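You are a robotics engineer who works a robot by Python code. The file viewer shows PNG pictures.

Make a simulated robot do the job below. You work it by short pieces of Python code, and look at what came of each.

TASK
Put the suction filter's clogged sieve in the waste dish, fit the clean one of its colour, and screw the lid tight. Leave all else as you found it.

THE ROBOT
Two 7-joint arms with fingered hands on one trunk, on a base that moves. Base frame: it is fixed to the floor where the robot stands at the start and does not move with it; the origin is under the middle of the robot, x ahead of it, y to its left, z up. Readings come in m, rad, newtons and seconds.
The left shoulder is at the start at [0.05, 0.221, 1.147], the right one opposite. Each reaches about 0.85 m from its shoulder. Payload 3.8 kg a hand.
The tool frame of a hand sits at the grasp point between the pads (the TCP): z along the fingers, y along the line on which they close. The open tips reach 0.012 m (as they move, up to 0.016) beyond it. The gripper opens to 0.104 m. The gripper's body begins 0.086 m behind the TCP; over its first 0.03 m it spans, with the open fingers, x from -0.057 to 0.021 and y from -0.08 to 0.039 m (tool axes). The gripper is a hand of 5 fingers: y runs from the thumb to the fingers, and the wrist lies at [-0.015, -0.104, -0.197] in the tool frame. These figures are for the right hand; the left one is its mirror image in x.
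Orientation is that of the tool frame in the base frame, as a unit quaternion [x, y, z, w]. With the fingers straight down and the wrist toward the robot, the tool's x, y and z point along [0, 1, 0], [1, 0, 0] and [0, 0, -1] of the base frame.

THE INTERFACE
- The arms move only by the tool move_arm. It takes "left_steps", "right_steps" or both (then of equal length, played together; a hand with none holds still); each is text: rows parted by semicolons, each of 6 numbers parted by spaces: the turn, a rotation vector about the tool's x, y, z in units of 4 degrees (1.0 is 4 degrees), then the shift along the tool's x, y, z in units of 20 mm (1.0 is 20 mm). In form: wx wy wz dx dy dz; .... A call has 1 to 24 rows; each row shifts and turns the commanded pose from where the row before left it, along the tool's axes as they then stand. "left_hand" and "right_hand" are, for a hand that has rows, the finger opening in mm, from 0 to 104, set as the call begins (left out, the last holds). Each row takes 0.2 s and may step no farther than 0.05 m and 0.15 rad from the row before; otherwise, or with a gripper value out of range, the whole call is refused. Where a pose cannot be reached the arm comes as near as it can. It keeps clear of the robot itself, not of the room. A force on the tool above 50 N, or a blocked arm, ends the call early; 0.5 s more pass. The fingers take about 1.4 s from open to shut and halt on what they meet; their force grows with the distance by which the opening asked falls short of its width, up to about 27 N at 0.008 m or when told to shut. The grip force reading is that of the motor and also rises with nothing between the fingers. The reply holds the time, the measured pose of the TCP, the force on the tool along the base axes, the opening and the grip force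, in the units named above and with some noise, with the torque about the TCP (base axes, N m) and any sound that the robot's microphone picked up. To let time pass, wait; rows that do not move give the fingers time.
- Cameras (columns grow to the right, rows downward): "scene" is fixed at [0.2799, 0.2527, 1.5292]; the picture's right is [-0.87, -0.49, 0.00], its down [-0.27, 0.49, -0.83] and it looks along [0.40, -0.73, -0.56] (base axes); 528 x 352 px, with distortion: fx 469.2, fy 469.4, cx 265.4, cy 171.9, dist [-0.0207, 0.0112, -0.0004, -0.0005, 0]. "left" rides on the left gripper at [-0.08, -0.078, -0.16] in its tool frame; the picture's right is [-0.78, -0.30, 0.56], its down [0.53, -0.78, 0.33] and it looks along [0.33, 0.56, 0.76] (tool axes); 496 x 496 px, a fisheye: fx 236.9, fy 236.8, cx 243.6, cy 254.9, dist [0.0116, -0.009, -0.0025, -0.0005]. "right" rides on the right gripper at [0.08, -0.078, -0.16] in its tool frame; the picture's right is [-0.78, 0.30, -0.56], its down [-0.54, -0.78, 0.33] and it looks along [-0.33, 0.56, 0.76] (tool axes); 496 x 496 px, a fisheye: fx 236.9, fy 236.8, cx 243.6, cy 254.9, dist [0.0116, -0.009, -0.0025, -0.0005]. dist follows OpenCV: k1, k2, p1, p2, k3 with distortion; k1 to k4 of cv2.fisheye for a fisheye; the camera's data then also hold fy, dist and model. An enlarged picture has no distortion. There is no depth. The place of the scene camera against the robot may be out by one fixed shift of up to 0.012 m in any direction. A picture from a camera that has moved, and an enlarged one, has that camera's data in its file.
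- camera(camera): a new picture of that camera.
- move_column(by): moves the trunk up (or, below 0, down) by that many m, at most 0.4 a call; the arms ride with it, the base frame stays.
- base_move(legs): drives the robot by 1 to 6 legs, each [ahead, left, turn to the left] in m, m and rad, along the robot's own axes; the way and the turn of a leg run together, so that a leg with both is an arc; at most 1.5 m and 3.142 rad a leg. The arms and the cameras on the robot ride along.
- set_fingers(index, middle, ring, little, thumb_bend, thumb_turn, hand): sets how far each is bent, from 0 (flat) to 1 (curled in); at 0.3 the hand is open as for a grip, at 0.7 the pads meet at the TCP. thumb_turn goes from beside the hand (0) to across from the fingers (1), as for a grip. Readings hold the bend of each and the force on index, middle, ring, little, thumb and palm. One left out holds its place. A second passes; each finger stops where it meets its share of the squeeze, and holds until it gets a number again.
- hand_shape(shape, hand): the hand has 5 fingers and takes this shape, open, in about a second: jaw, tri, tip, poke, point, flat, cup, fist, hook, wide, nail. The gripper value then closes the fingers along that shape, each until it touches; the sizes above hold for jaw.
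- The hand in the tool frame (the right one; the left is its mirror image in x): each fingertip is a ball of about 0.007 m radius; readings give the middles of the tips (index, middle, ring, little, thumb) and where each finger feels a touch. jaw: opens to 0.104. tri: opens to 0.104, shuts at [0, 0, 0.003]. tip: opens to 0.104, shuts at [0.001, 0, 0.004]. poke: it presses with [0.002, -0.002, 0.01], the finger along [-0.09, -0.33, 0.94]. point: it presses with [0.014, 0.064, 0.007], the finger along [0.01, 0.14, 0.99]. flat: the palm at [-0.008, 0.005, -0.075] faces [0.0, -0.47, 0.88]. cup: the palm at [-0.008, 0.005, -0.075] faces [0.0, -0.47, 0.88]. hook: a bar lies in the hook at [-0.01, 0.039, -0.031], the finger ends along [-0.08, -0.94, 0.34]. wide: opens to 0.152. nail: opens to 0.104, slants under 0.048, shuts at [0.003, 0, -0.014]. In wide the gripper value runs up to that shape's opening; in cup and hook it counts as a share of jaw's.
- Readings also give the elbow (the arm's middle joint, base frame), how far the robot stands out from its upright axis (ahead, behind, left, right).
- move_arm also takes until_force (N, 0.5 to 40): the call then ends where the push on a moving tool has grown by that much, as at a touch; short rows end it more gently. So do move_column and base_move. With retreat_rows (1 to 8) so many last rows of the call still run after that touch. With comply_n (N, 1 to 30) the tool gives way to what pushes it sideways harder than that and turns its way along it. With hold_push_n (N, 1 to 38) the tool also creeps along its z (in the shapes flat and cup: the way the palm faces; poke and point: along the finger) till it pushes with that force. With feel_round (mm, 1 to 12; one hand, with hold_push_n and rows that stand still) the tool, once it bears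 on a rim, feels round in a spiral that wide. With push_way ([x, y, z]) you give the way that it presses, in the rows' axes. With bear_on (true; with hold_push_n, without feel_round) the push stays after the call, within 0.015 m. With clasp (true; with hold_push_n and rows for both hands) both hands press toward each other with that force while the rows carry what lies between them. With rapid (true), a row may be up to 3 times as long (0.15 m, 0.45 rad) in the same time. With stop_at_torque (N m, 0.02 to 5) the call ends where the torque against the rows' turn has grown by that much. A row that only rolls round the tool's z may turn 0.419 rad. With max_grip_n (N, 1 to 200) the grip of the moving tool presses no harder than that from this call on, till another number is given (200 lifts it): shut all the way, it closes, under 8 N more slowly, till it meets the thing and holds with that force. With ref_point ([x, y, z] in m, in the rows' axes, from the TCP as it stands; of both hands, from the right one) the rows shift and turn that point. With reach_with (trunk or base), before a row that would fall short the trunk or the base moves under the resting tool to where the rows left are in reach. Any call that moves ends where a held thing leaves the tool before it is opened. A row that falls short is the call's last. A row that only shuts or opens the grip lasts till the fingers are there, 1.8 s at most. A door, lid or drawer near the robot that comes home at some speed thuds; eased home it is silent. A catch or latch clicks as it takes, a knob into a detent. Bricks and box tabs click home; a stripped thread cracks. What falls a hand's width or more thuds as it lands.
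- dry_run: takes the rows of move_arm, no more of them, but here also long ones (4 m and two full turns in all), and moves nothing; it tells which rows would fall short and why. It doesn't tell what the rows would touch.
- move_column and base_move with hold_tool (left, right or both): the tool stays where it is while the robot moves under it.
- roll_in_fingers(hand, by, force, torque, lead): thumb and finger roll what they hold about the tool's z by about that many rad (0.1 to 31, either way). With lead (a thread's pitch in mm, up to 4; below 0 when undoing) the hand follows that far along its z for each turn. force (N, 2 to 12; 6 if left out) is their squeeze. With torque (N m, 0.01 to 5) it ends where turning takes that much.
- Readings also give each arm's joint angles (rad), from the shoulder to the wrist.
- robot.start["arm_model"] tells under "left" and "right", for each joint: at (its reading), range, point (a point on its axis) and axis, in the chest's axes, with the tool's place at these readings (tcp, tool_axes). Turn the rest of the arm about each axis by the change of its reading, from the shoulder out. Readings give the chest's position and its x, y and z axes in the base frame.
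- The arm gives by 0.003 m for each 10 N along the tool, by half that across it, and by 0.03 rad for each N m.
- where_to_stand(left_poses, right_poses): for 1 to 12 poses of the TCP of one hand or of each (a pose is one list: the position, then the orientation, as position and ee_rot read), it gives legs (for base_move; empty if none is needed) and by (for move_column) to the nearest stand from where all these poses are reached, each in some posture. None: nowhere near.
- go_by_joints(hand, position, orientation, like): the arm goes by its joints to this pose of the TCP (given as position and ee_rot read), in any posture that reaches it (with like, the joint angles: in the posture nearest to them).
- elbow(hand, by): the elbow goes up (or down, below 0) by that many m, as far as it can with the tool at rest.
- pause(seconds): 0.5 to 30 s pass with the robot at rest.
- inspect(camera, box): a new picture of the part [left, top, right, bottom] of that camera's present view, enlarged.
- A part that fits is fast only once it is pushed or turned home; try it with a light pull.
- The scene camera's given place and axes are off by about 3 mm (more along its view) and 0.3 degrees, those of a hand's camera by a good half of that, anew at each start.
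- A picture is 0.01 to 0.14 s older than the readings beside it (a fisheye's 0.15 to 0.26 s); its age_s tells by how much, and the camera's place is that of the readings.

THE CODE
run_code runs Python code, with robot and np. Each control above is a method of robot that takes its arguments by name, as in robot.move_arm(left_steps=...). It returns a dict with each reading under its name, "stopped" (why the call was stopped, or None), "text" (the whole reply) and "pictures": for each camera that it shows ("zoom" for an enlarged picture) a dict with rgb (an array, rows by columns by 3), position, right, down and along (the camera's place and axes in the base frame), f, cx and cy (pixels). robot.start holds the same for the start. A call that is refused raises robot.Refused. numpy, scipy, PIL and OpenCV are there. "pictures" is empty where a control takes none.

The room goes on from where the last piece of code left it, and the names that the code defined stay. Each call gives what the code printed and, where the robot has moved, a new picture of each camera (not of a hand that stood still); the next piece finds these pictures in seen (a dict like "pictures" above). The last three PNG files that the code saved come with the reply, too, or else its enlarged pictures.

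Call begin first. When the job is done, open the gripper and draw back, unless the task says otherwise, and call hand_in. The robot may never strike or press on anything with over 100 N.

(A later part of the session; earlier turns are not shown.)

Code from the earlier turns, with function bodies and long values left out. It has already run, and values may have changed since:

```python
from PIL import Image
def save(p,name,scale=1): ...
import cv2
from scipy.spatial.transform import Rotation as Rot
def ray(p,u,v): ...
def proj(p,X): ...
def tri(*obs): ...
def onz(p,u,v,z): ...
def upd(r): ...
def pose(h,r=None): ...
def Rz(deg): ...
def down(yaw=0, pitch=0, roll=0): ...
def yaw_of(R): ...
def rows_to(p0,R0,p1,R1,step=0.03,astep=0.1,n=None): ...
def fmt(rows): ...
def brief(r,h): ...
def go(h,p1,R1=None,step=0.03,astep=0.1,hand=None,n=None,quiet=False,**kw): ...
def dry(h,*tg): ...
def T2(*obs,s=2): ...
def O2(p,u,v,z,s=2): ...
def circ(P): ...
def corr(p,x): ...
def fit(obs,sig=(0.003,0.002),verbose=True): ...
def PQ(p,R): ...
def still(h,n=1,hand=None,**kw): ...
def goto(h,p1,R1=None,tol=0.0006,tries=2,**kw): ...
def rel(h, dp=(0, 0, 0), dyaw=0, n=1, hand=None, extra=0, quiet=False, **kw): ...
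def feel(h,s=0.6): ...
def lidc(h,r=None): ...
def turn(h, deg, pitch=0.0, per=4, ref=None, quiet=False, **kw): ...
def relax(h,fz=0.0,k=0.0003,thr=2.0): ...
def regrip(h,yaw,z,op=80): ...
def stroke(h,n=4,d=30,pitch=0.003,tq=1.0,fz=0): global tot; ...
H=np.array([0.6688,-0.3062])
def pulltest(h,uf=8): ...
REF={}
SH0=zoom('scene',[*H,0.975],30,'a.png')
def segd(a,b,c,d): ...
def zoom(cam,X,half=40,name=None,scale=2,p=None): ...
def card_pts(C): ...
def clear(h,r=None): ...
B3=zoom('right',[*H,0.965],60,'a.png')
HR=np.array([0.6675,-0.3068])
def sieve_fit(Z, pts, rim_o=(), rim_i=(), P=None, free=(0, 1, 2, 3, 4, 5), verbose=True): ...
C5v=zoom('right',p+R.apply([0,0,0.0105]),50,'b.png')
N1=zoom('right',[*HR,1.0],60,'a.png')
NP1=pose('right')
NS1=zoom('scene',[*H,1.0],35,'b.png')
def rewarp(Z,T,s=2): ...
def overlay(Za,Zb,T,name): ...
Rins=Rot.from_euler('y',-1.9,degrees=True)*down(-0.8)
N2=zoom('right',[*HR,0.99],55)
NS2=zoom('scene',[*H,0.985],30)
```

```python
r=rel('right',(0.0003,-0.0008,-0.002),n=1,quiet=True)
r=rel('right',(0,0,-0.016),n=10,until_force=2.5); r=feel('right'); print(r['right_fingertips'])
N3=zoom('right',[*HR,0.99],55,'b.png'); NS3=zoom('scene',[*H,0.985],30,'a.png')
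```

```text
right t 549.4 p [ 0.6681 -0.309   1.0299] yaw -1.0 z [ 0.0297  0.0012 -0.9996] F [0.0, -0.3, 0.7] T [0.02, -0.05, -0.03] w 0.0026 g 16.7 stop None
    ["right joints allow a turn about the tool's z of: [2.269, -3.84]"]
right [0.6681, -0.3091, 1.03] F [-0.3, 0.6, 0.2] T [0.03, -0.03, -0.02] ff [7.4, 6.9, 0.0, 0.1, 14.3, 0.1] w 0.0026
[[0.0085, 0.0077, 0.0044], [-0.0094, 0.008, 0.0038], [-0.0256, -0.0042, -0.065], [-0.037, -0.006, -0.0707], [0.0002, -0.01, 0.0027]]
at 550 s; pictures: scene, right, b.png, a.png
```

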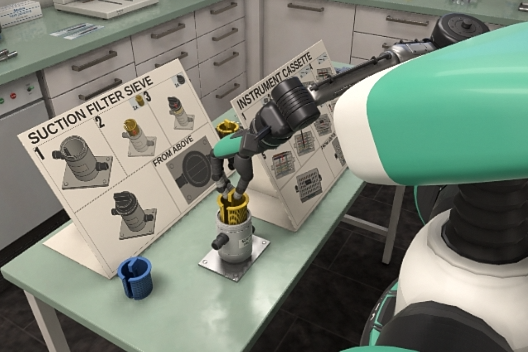

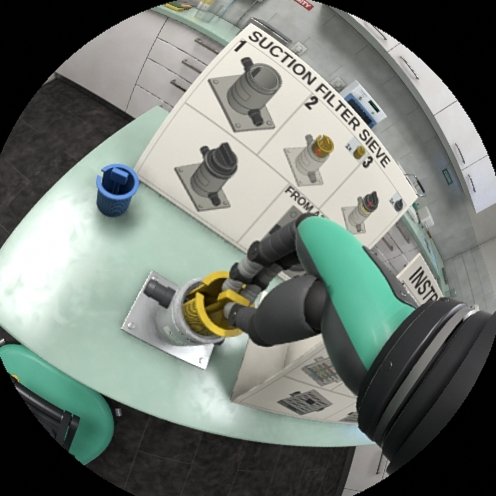

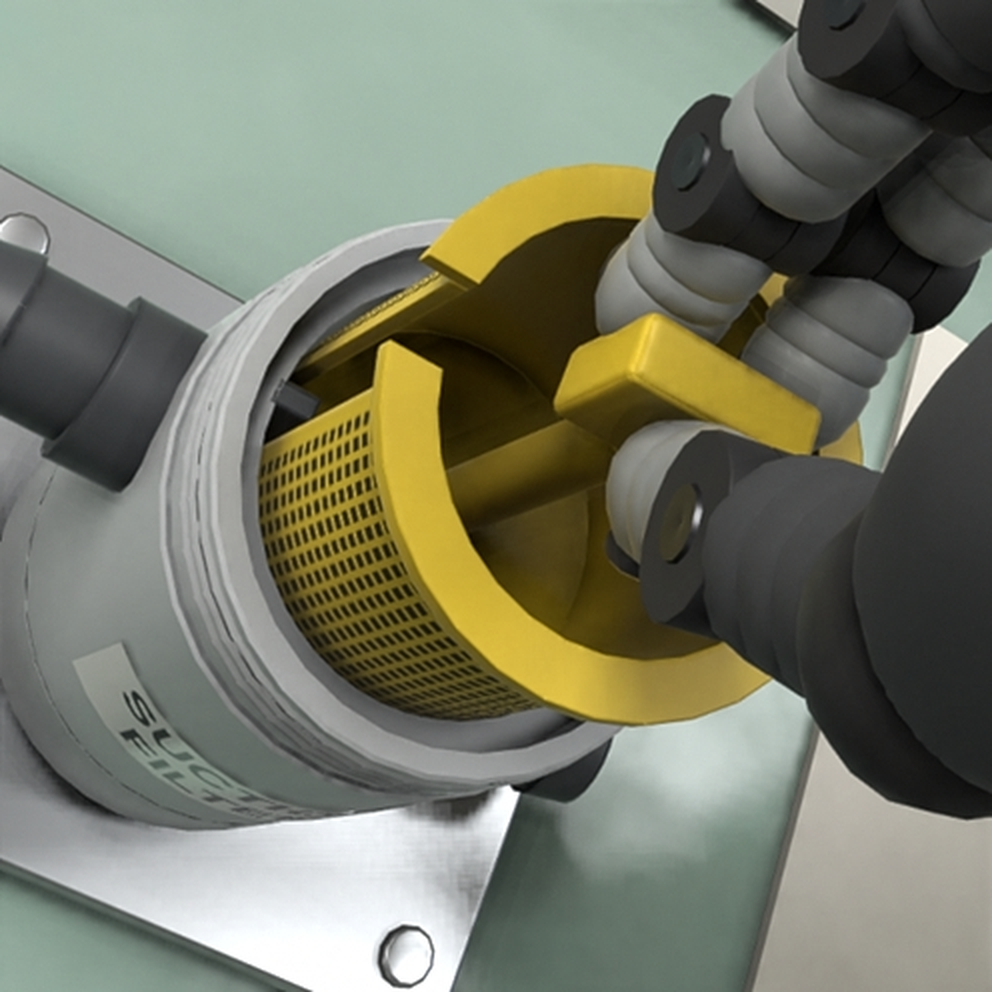

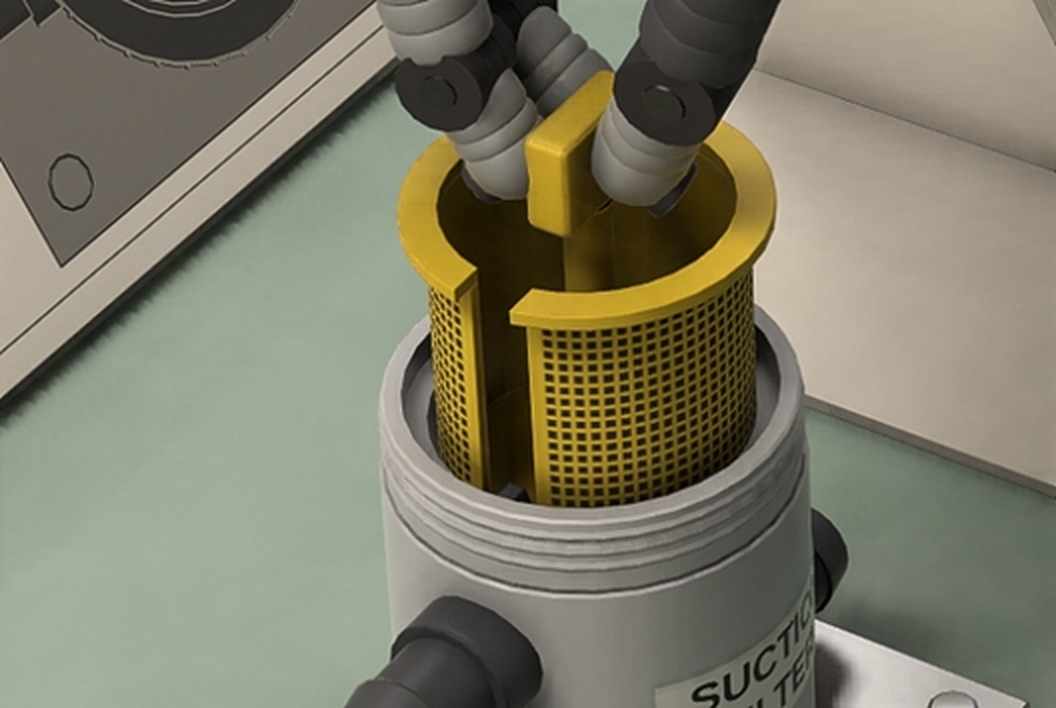

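```python
r=rel('right',(0,0,-0.026),n=13,until_force=3); r=feel('right')
r=rel('right',(0,0,-0.02),n=14,until_force=4); r=feel('right'); print(r['right_fingertips'])
N4=zoom('right',[*HR,0.98],50,'b.png'); NS4=zoom('scene',[*H,0.985],30)
overlay(REF['oldS0'],NS4,NS4,'a.png')
```

```text
right t 553.1 p [ 0.6684 -0.3084  1.0034] yaw -1.0 z [ 0.0297  0.0012 -0.9996] F [0.7, -1.0, -0.1] T [0.0, 0.0, -0.03] w 0.0028 g 15.7 stop None
    ["right joints allow a turn about the tool's z of: [1.92, -4.014]"]
right [0.6684, -0.3083, 1.0034] F [1.1, -0.3, 0.1] T [0.01, -0.01, 0.0] ff [8.0, 6.9, 0.0, 0.1, 14.2, 0.0] w 0.0028
right t 556.8 p [ 0.6691 -0.3075  0.9919] yaw -1.0 z [ 0.0354  0.0011 -0.9994] F [0.5, -0.4, 1.7] T [0.01, -0.01, 0.03] w 0.0028 g 16.5 stop stopped in row 13 (right hand): the force on the tool changed by as much as was asked; the commanded pose now lies on the row's line, as far along as the tool got
    ["right joints allow a turn about the tool's z of: [2.094, -4.014]", "stopped in row 13 (right hand): the force on the tool changed by as much as was asked; the commanded pose now lies on the row's line, as far along as the tool got"]
right [0.6691, -0.3075, 0.9919] F [-0.2, -0.2, 2.4] T [0.02, 0.0, -0.03] ff [7.8, 7.3, 0.0, 0.1, 14.9, 0.1] w 0.0028
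[[0.0088, 0.0074, 0.004], [-0.0094, 0.008, 0.0038], [-0.0256, -0.0042, -0.065], [-0.037, -0.006, -0.0707], [0.0002, -0.01, 0.0027]]
at 557 s; pictures: scene, right, b.png, a.png
```

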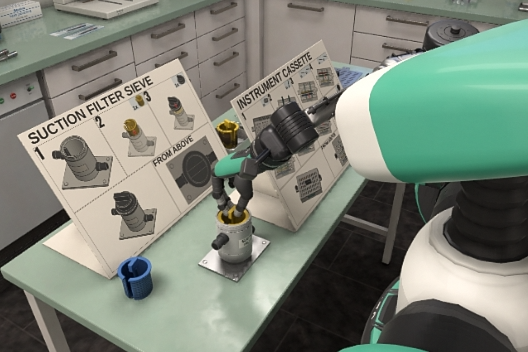

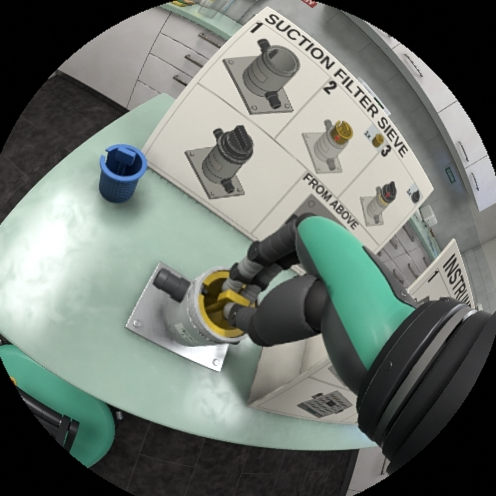

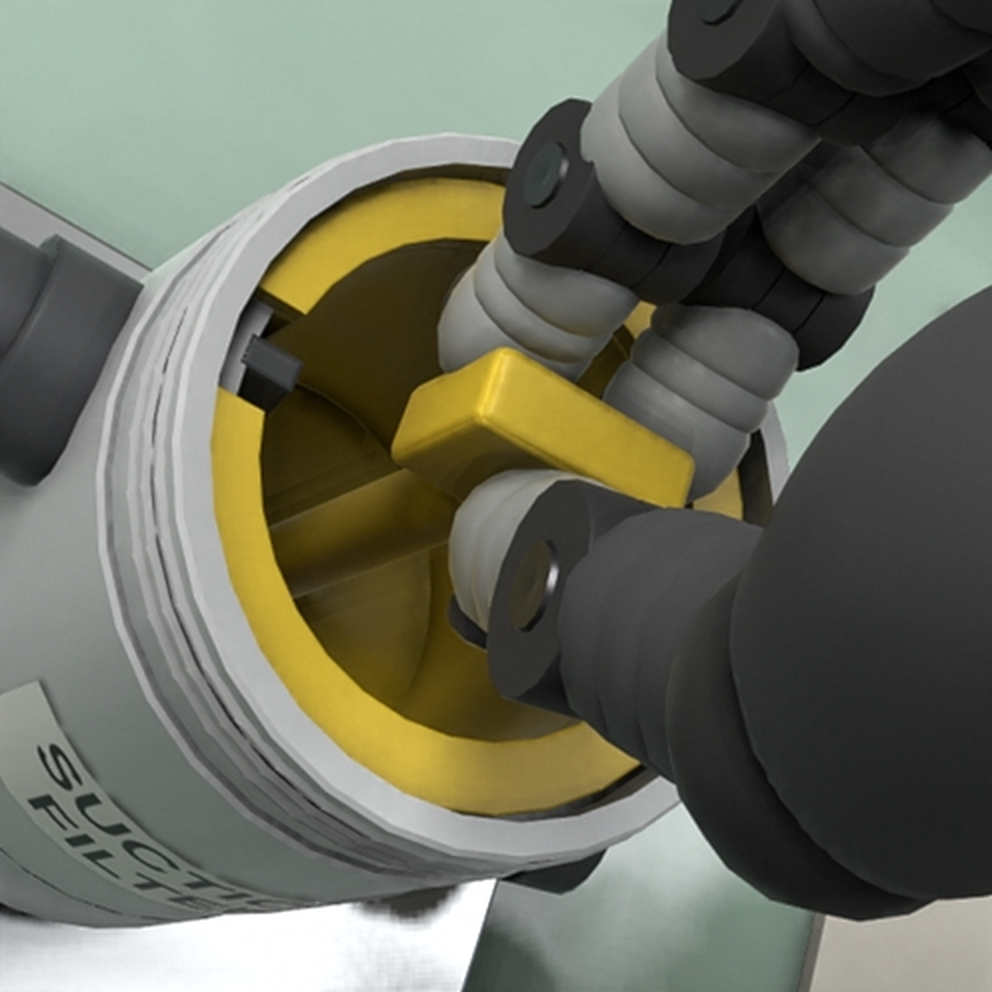

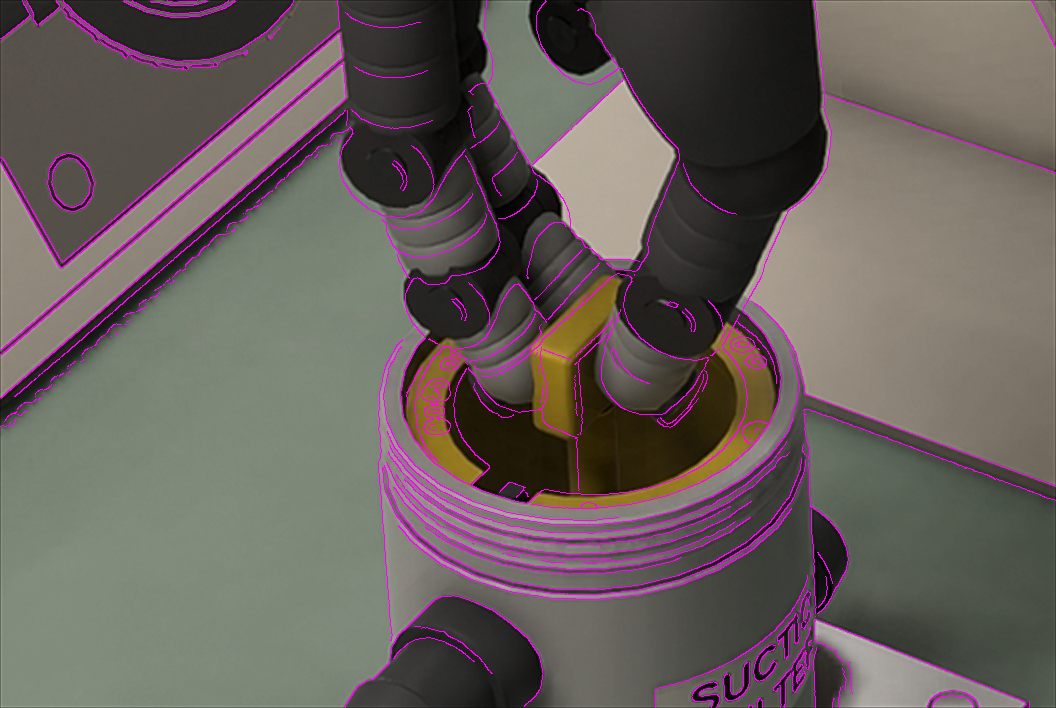

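```python
r=rel('right',(0,0,-0.004),n=4,until_force=4); r=feel('right')
rel('right',(0,0,0.0008),quiet=True)
r=still('right',5,hand=22); print(r['right_finger forces'])
r=rel('right',(0,0,0.03),n=6,until_force=5)
r=goto('right',[0.6698,-0.3064,1.061],down(0),tries=1); upd(robot.pause(seconds=0.6))
N5=zoom('right',[*H,0.965],60,'a.png'); NS5=zoom('scene',[*H,0.975],30); overlay(SH0,NS5,NS5,'b.png')
```

```text
right t 558.8 p [ 0.6691 -0.3074  0.9919] yaw -1.1 z [ 0.0382 -0.0018 -0.9993] F [1.1, -0.3, 0.6] T [0.0, -0.01, -0.02] w 0.0029 g 15.9 stop stopped in row 4 (right hand): the force on the tool changed by as much as was asked; the commanded pose now lies on the row's line, as far along as the tool got
    ["right joints allow a turn about the tool's z of: [2.094, -4.014]", "stopped in row 4 (right hand): the force on the tool changed by as much as was asked; the commanded pose now lies on the row's line, as far along as the tool got"]
right [0.6691, -0.3074, 0.9918] F [-0.4, 0.8, 1.2] T [0.02, -0.02, 0.01] ff [8.0, 7.2, 0.0, 0.0, 15.0, 0.2] w 0.0029
[0.1, 0.0, 0.0, 0.0, 0.1, 0.0]
right t 564.5 p [ 0.6691 -0.3077  1.0198] yaw -1.1 z [ 0.0382 -0.0018 -0.9993] F [-0.4, -0.8, 0.1] T [-0.02, 0.04, -0.01] w 0.0223 g 0.1 stop None
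    ["right joints allow a turn about the tool's z of: [1.92, -4.014]"]
right t 566.5 p [ 0.6705 -0.3051  1.0601] yaw 0.3 z [-0.0014  0.0071 -1.    ] F [0.9, -0.4, 0.0] T [0.01, 0.0, -0.04] w 0.0223 g 0.0 stop None
    ["right joints allow a turn about the tool's z of: [2.269, -3.84]"]
at 567 s; pictures: scene, right, a.png, b.png
```

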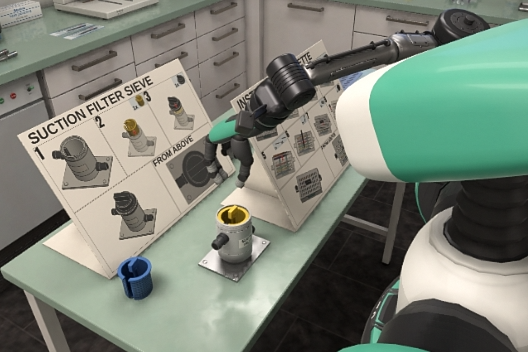

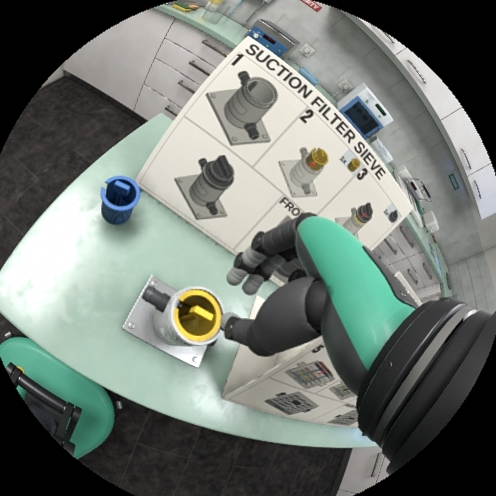

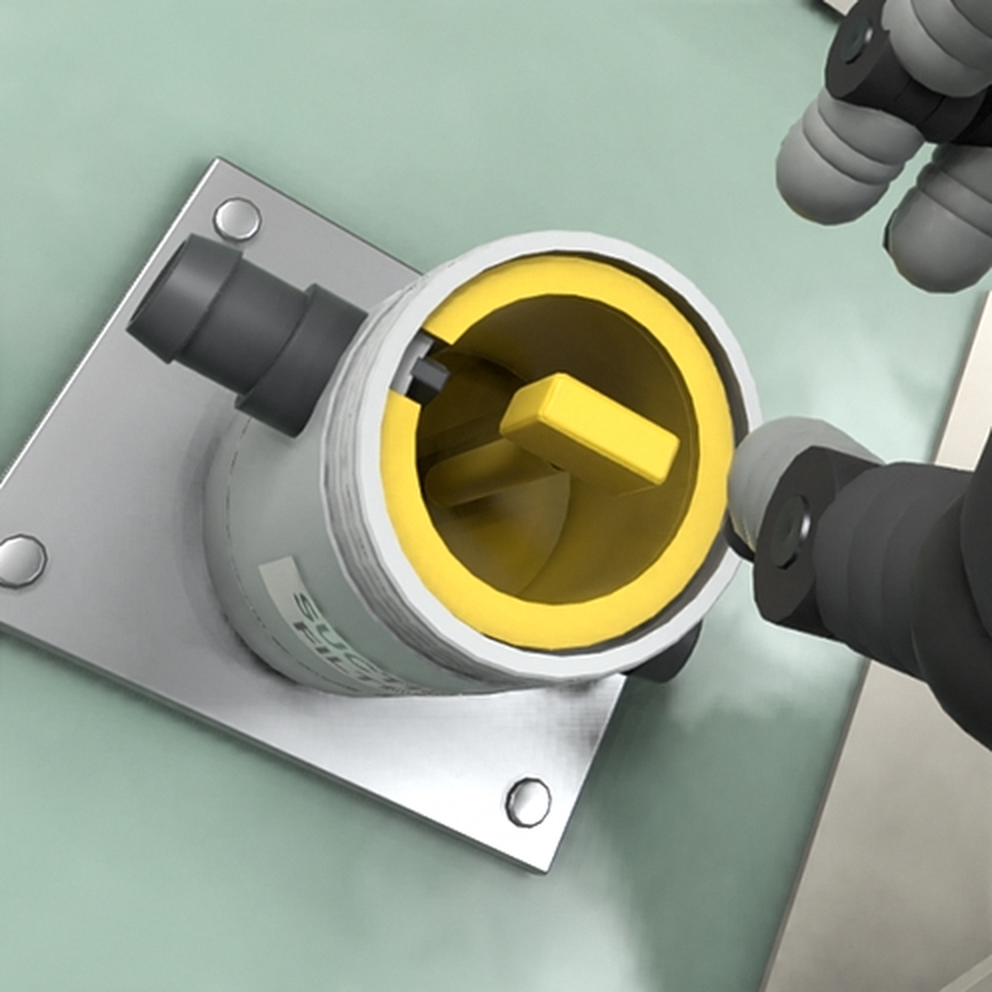

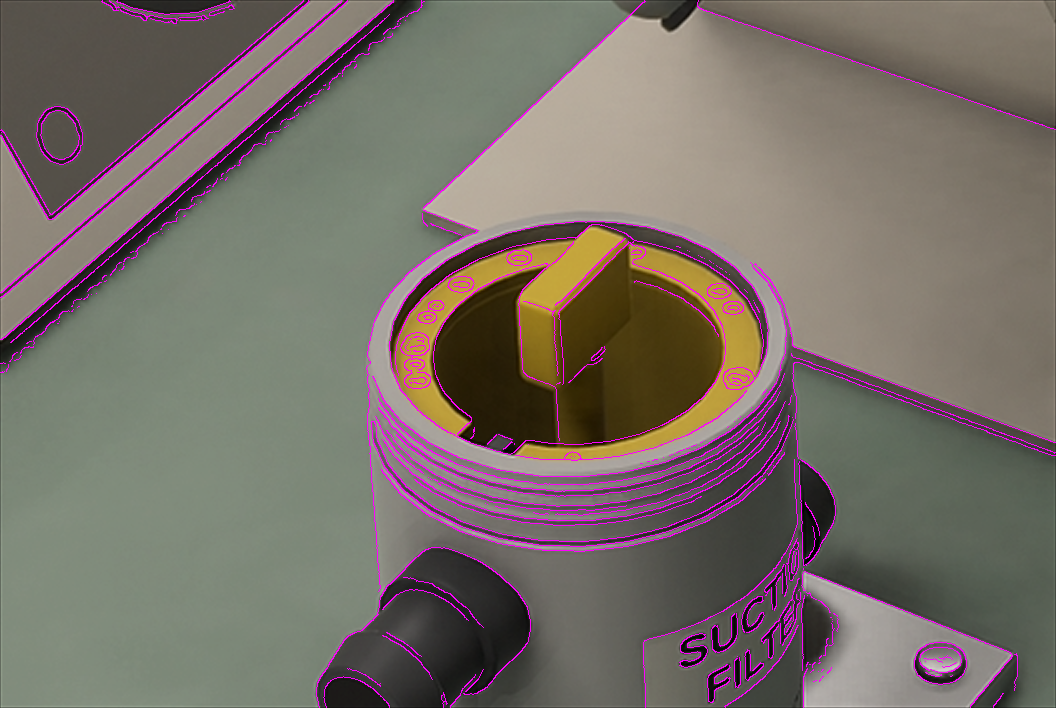

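```python
r=go('right',[0.66,-0.306,1.17],down(0),quiet=True); r=go('right',[0.58,-0.50,1.18],down(0)); clear('right')
r=upd(robot.move_column(by=0.188)); print(r['chest position']); brief(r,'left')
x,y,th=r['robot x, y, heading']
r=upd(robot.base_move(legs=[[0.1443-x,-0.3586-y,0]])); print(r['robot x, y, heading'],r['stopped']); brief(r,'right'); brief(r,'left'); clear('right'); clear('left')
r=go('left',[0.50,0.0,1.12],down(0),step=0.02); clear('left')
r=go('left',[0.66,-0.28,1.12],down(0),step=0.02); clear('left')
```

```text
right t 570.3 p [ 0.579  -0.499   1.1796] yaw 0.4 z [ 0.0071  0.0043 -1.    ] F [0.0, 1.2, 0.1] T [-0.01, 0.0, 0.0] w 0.0223 g 0.0 stop None
    ["right joints allow a turn about the tool's z of: [0.698, -1.92]"]
   p [ 0.579  -0.499   1.1796] elbow [ 0.2638 -0.6409  1.157 ] {'elb': [0.409, 0.63], 'fore': [0.347, 0.534], 'cam': [0.304, 0.494], 'hand': [0.193, 0.388]} [ 2.65  1.7  -1.72  2.18  1.63 -1.71  0.48]
[0.193, -0.1272, 1.3642]
left t 573.1 p [0.4987 0.2869 1.0168] yaw 0.2 z [-0.0028  0.0028 -1.    ] F [0.3, 0.1, -0.6] T [0.04, 0.0, 0.0] w 0.0428 g 27.3 stop None
[0.1435, -0.3557, -0.003] None
right t 575.6 p [ 0.4985 -0.728   1.3679] yaw 0.2 z [ 0.  0. -1.] F [0.6, 0.2, -0.7] T [-0.03, 0.02, 0.0] w 0.0223 g 0.0 stop None
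left t 575.6 p [0.4204 0.057  1.0163] yaw 0.0 z [-0.0042  0.0042 -1.    ] F [-0.3, 0.7, -0.1] T [-0.03, -0.02, 0.0] w 0.0428 g 27.2 stop None
   p [ 0.4985 -0.728   1.3679] elbow [ 0.1498 -0.8722  1.3825] {'elb': [0.624, 0.886], 'fore': [0.538, 0.724], 'cam': [0.493, 0.664], 'hand': [0.381, 0.579]} [ 1.62  1.65 -0.95  2.12  1.62 -1.56  0.48]
   p [0.4204 0.057  1.0163] elbow [0.0912 0.1385 1.4463] {'elb': [0.903, 0.942], 'fore': [0.631, 0.631], 'cam': [0.531, 0.568], 'hand': [0.553, 0.498]} [ 0.7   2.04 -1.48  2.33  0.46 -0.33  1.18]
left t 577.7 p [ 0.4976 -0.0043  1.1218] yaw 0.0 z [ 0.0014 -0.0014 -1.    ] F [1.3, 0.5, -0.7] T [0.0, -0.04, 0.01] w 0.0428 g 26.7 stop None
    ["left joints allow a turn about the tool's z of: [0.175, -1.396]"]
   p [ 0.4976 -0.0043  1.1218] elbow [0.1229 0.1426 1.4565] {'elb': [0.889, 0.921], 'fore': [0.579, 0.593], 'cam': [0.481, 0.538], 'hand': [0.495, 0.454]} [ 0.55  1.98 -0.85  2.39  1.08 -0.64  0.91]
left t 581.4 p [ 0.6589 -0.2763  1.1186] yaw -0.0 z [ 0.0028  0.0028 -1.    ] F [-0.5, 0.4, -0.7] T [0.02, -0.04, 0.0] w 0.0426 g 27.2 stop None
    ["left joints allow a turn about the tool's z of: [2.793, -2.443]"]
   p [ 0.6589 -0.2763  1.1186] elbow [ 0.3743 -0.0059  1.218 ] {'elb': [0.542, 0.562], 'fore': [0.296, 0.432], 'cam': [0.214, 0.393], 'hand': [0.191, 0.286]} [ 0.92  0.55 -0.95  1.85  0.53 -1.55  0.95]
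at 581 s; pictures: scene, right, left
```

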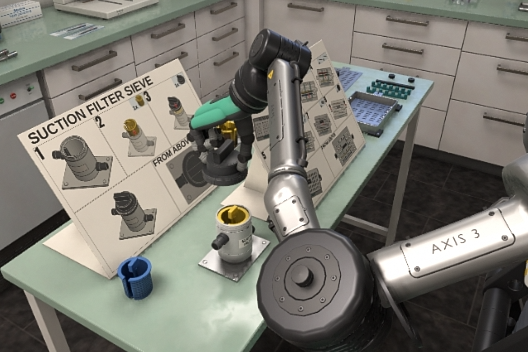

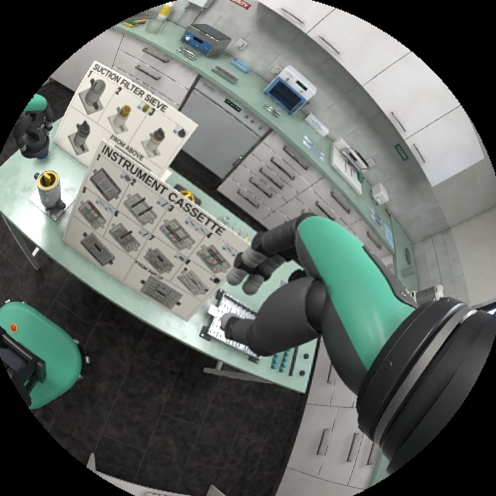

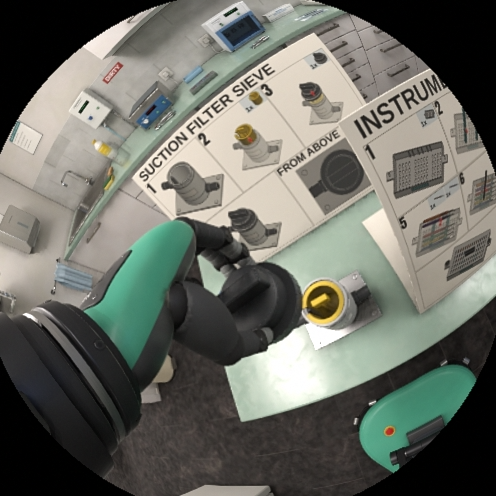

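```python
H=np.array([0.6688,-0.3062])
r=goto('left',REF['lid2'][0],REF['lid2'][1],step=0.015,tries=1); clear('left')
r=goto('left',REF['lid1'][0]+[0,0,0.003],REF['lid1'][1],step=0.008,tries=1,until_force=4); print(r['left_fingertips'],REF['lid_free'][1])
upd(robot.pause(seconds=0.6))
L1=zoom('left',[*H,0.98],75); S1=zoom('scene',[*H,0.985],40)
overlay(REF['lidL1'],L1,L1,'a.png'); overlay(REF['lidS1'],S1,S1,'b.png')
```

```text
left t 583.7 p [ 0.6692 -0.3066  1.0667] yaw 20.0 z [ 0.0044 -0.0007 -1.    ] F [-0.1, -0.1, -0.2] T [-0.02, -0.03, 0.0] w 0.0427 g 27.3 stop None
    ["left joints allow a turn about the tool's z of: [2.793, -1.745]"]
   p [ 0.6692 -0.3066  1.0667] elbow [ 0.383  -0.0624  1.196 ] {'elb': [0.487, 0.535], 'fore': [0.228, 0.399], 'cam': [0.139, 0.333], 'hand': [0.148, 0.26]} [ 0.88  0.35 -1.03  1.66  0.29 -1.67  1.28]
left t 586.6 p [ 0.6681 -0.3076  1.0311] yaw 20.0 z [ 0.0033 -0.0023 -1.    ] F [0.1, -0.8, -0.1] T [0.01, 0.06, 0.03] w 0.0426 g 27.4 stop None
    ["left joints allow a turn about the tool's z of: [2.618, -0.873]"]
[[-0.0078, 0.0321, 0.0039], [0.0091, 0.0317, 0.0039], [0.0248, -0.0044, -0.0656], [0.0369, -0.005, -0.0712], [0.001, -0.0318, 0.0029]] [[-0.0093, 0.0321, 0.0045], [0.009, 0.0323, 0.0034], [0.0248, -0.0044, -0.0656], [0.0369, -0.005, -0.0712], [-0.0004, -0.0314, 0.003]]
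at 587 s; pictures: scene, left, a.png, b.png
```

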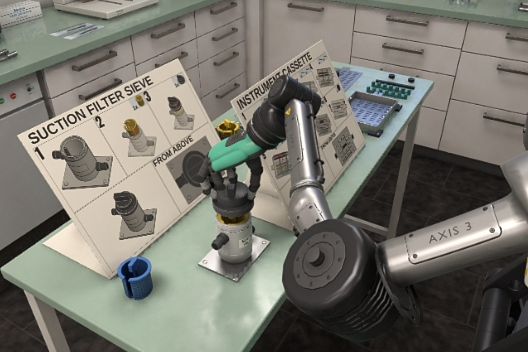

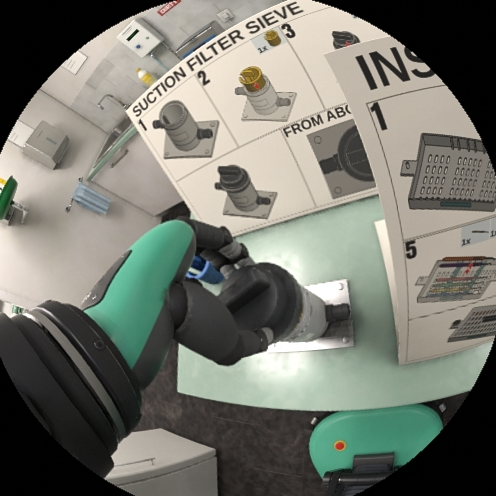

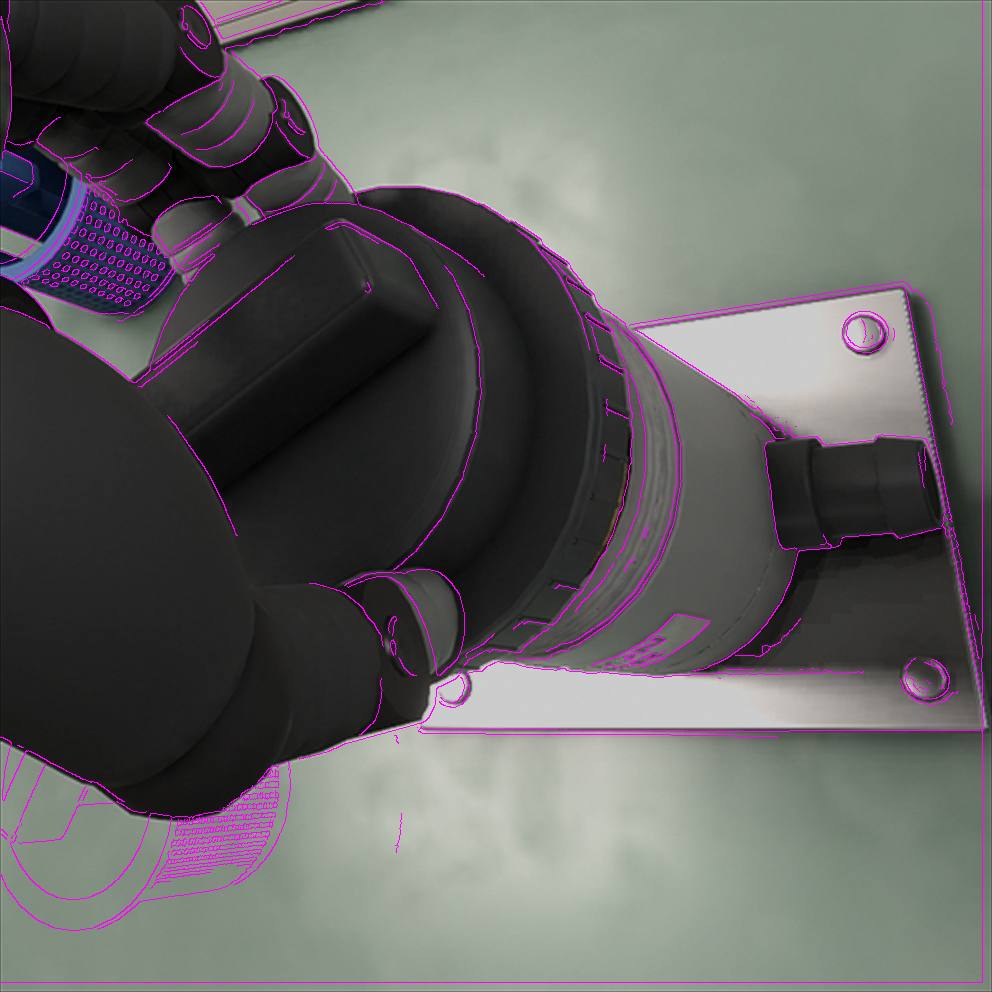

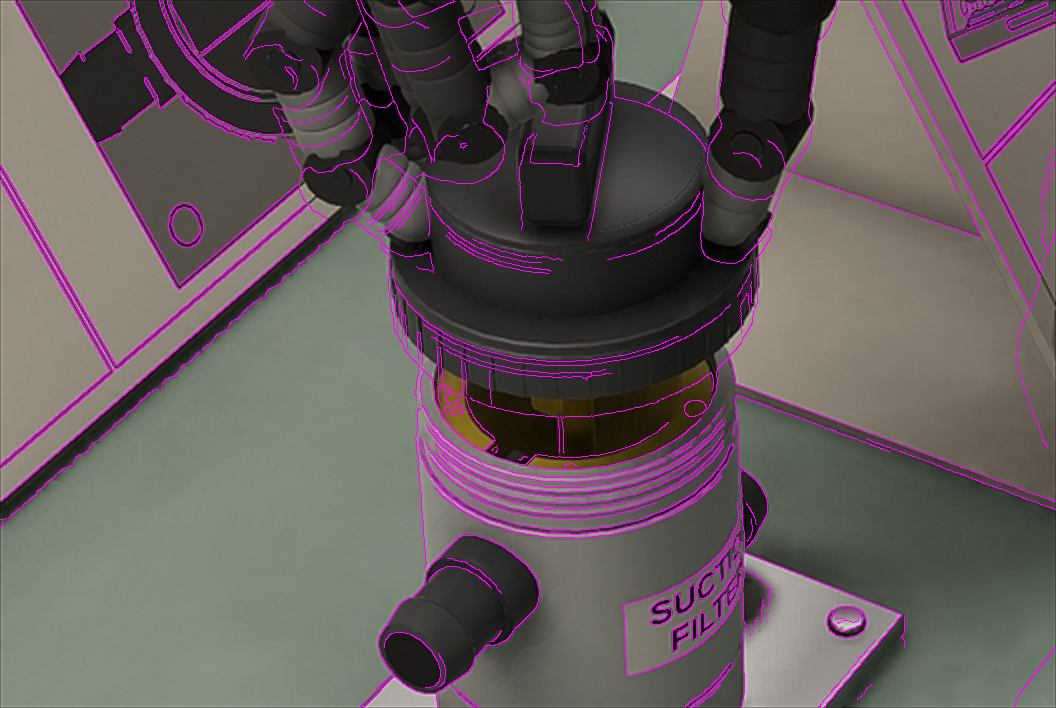

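```python
r=rel('left',(0,0.001,-0.006),n=3,until_force=3,quiet=True); feel('left')
r=rel('left',(0,0,-0.024),n=16,until_force=3); r=feel('left')
L1=zoom('left',[*H,0.98],75); S1=zoom('scene',[*H,0.985],40)
overlay(REF['lidL0'],L1,L1,'a.png'); overlay(REF['lidS0'],S1,S1,'b.png')
```

```text
left [0.6672, -0.3069, 1.0247] F [-0.2, -0.3, -1.0] T [0.0, 0.0, 0.03] ff [13.6, 13.7, 0.1, 0.1, 26.0, 0.1] w 0.0426
left t 592.1 p [ 0.6676 -0.3073  1.005 ] yaw 20.0 z [ 0.0072 -0.0002 -1.    ] F [2.0, 0.5, -1.6] T [0.04, -0.11, 0.01] w 0.0426 g 26.9 stop stopped in row 15 (left hand): the force on the tool changed by as much as was asked; the commanded pose now lies on the row's line, as far along as the tool got
    ["left joints allow a turn about the tool's z of: [2.618, -1.571]", "stopped in row 15 (left hand): the force on the tool changed by as much as was asked; the commanded pose now lies on the row's line, as far along as the tool got"]
left [0.6676, -0.3074, 1.005] F [1.6, 2.0, -1.6] T [0.05, -0.08, 0.05] ff [13.9, 14.6, 0.0, 0.0, 25.0, 0.0] w 0.0426
at 593 s; pictures: scene, left, a.png, b.png
```

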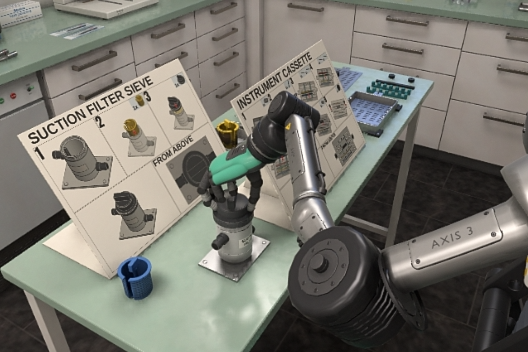

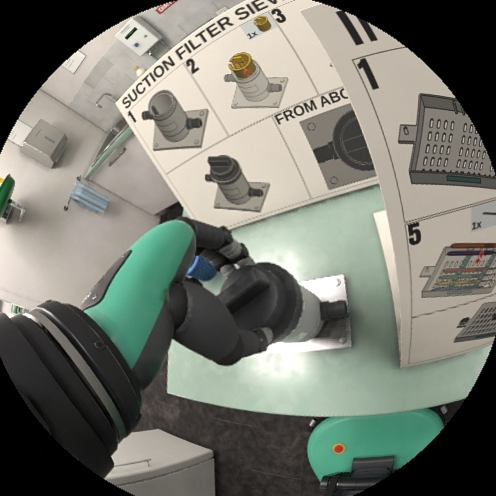

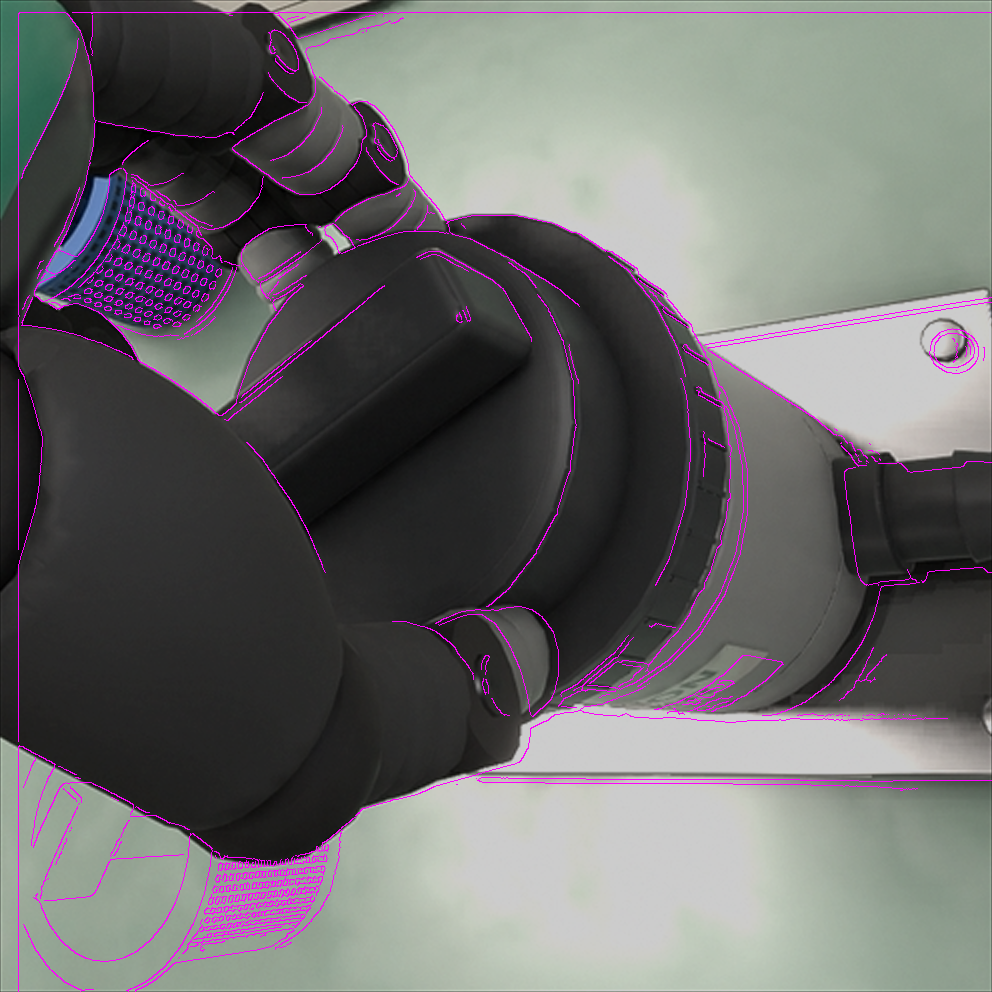

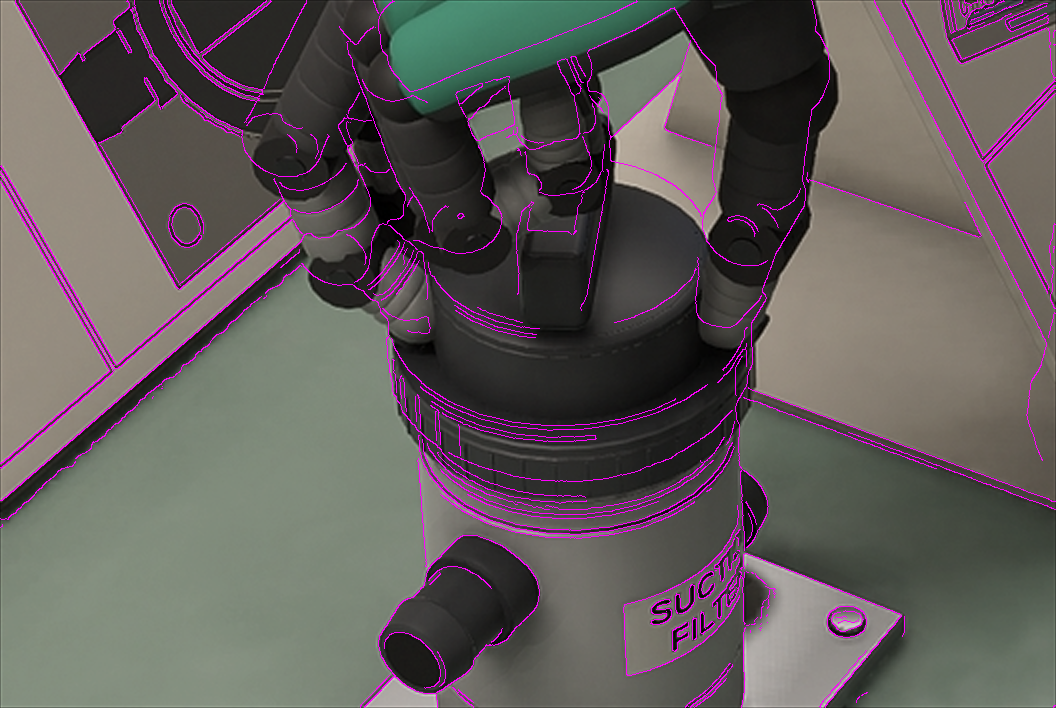

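```python
rel('left',(0.0008,0.0008,0),quiet=True); feel('left')
tot=0
def cw(h,n=4,d=30,push=4,tq=0.35,per=4):
    global tot
    for i in range(n):
        r=upd(robot.pause(seconds=0.5)); F=np.array(r[h+'_force'])
        if np.hypot(*F[:2])>2: rel(h,np.r_[np.clip(F[:2]*0.0003,-0.002,0.002),0],quiet=True)
        y0=yaw_of(pose(h)[1]); c=lidc(h)[0]
        kw=dict(hold_push_n=push) if push else {}
        r=turn(h,-d,0 if push else 0.003,per=per,ref=[c[0],c[1],0],stop_at_torque=tq,quiet=True,**kw); p,R=pose(h); tot+=y0-yaw_of(R)
        print('tot %.0f'%tot,'Fb',F,'p',p,'yaw %.1f'%yaw_of(R),'F',r[h+'_force'],'T',r[h+'_wrist_torque'],'w',r[h+'_width'],r['stopped'],[l for l in r['text'].split('\n') if not l.startswith(('t:','left','right','trunk','robot','stands','chest'))])
        if r['stopped']: break
    return r
r=cw('left')
feel('left')
L1=zoom('left',[*H,0.98],75,'a.png'); S2=zoom('scene',[*H,0.985],40); overlay(S1,S2,S2,'b.png')
```

```text
left [0.6677, -0.3073, 1.0051] F [0.4, 1.5, -0.9] T [0.01, -0.05, 0.05] ff [13.3, 14.1, 0.1, 0.0, 25.7, 0.0] w 0.0427
tot 30 Fb [-0.3  0.5 -2.3] p [ 0.6675 -0.3068  1.0045] yaw -10.0 F [-0.2, 1.5, 3.5] T [0.01, 0.07, 0.04] w 0.0427 None []
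tot 60 Fb [-1.1  2.   4. ] p [ 0.6679 -0.3052  1.0041] yaw -39.9 F [-0.6, 2.1, 3.5] T [-0.01, -0.02, 0.02] w 0.0424 None []
tot 90 Fb [-1.7  0.6  4.6] p [ 0.6682 -0.3047  1.0039] yaw -70.0 F [0.0, 0.5, 3.2] T [0.04, 0.03, 0.04] w 0.0424 None []
tot 120 Fb [0.5 1.3 3.6] p [ 0.6692 -0.3059  1.0033] yaw -100.1 F [-0.5, 1.5, 3.5] T [0.02, 0.02, 0.03] w 0.0424 None []
left [0.6692, -0.3059, 1.0033] F [1.1, 0.0, 3.7] T [0.01, 0.0, 0.05] ff [14.2, 13.4, 0.0, 0.0, 26.8, 0.1] w 0.0424
at 604 s; pictures: scene, left, a.png, b.png
```

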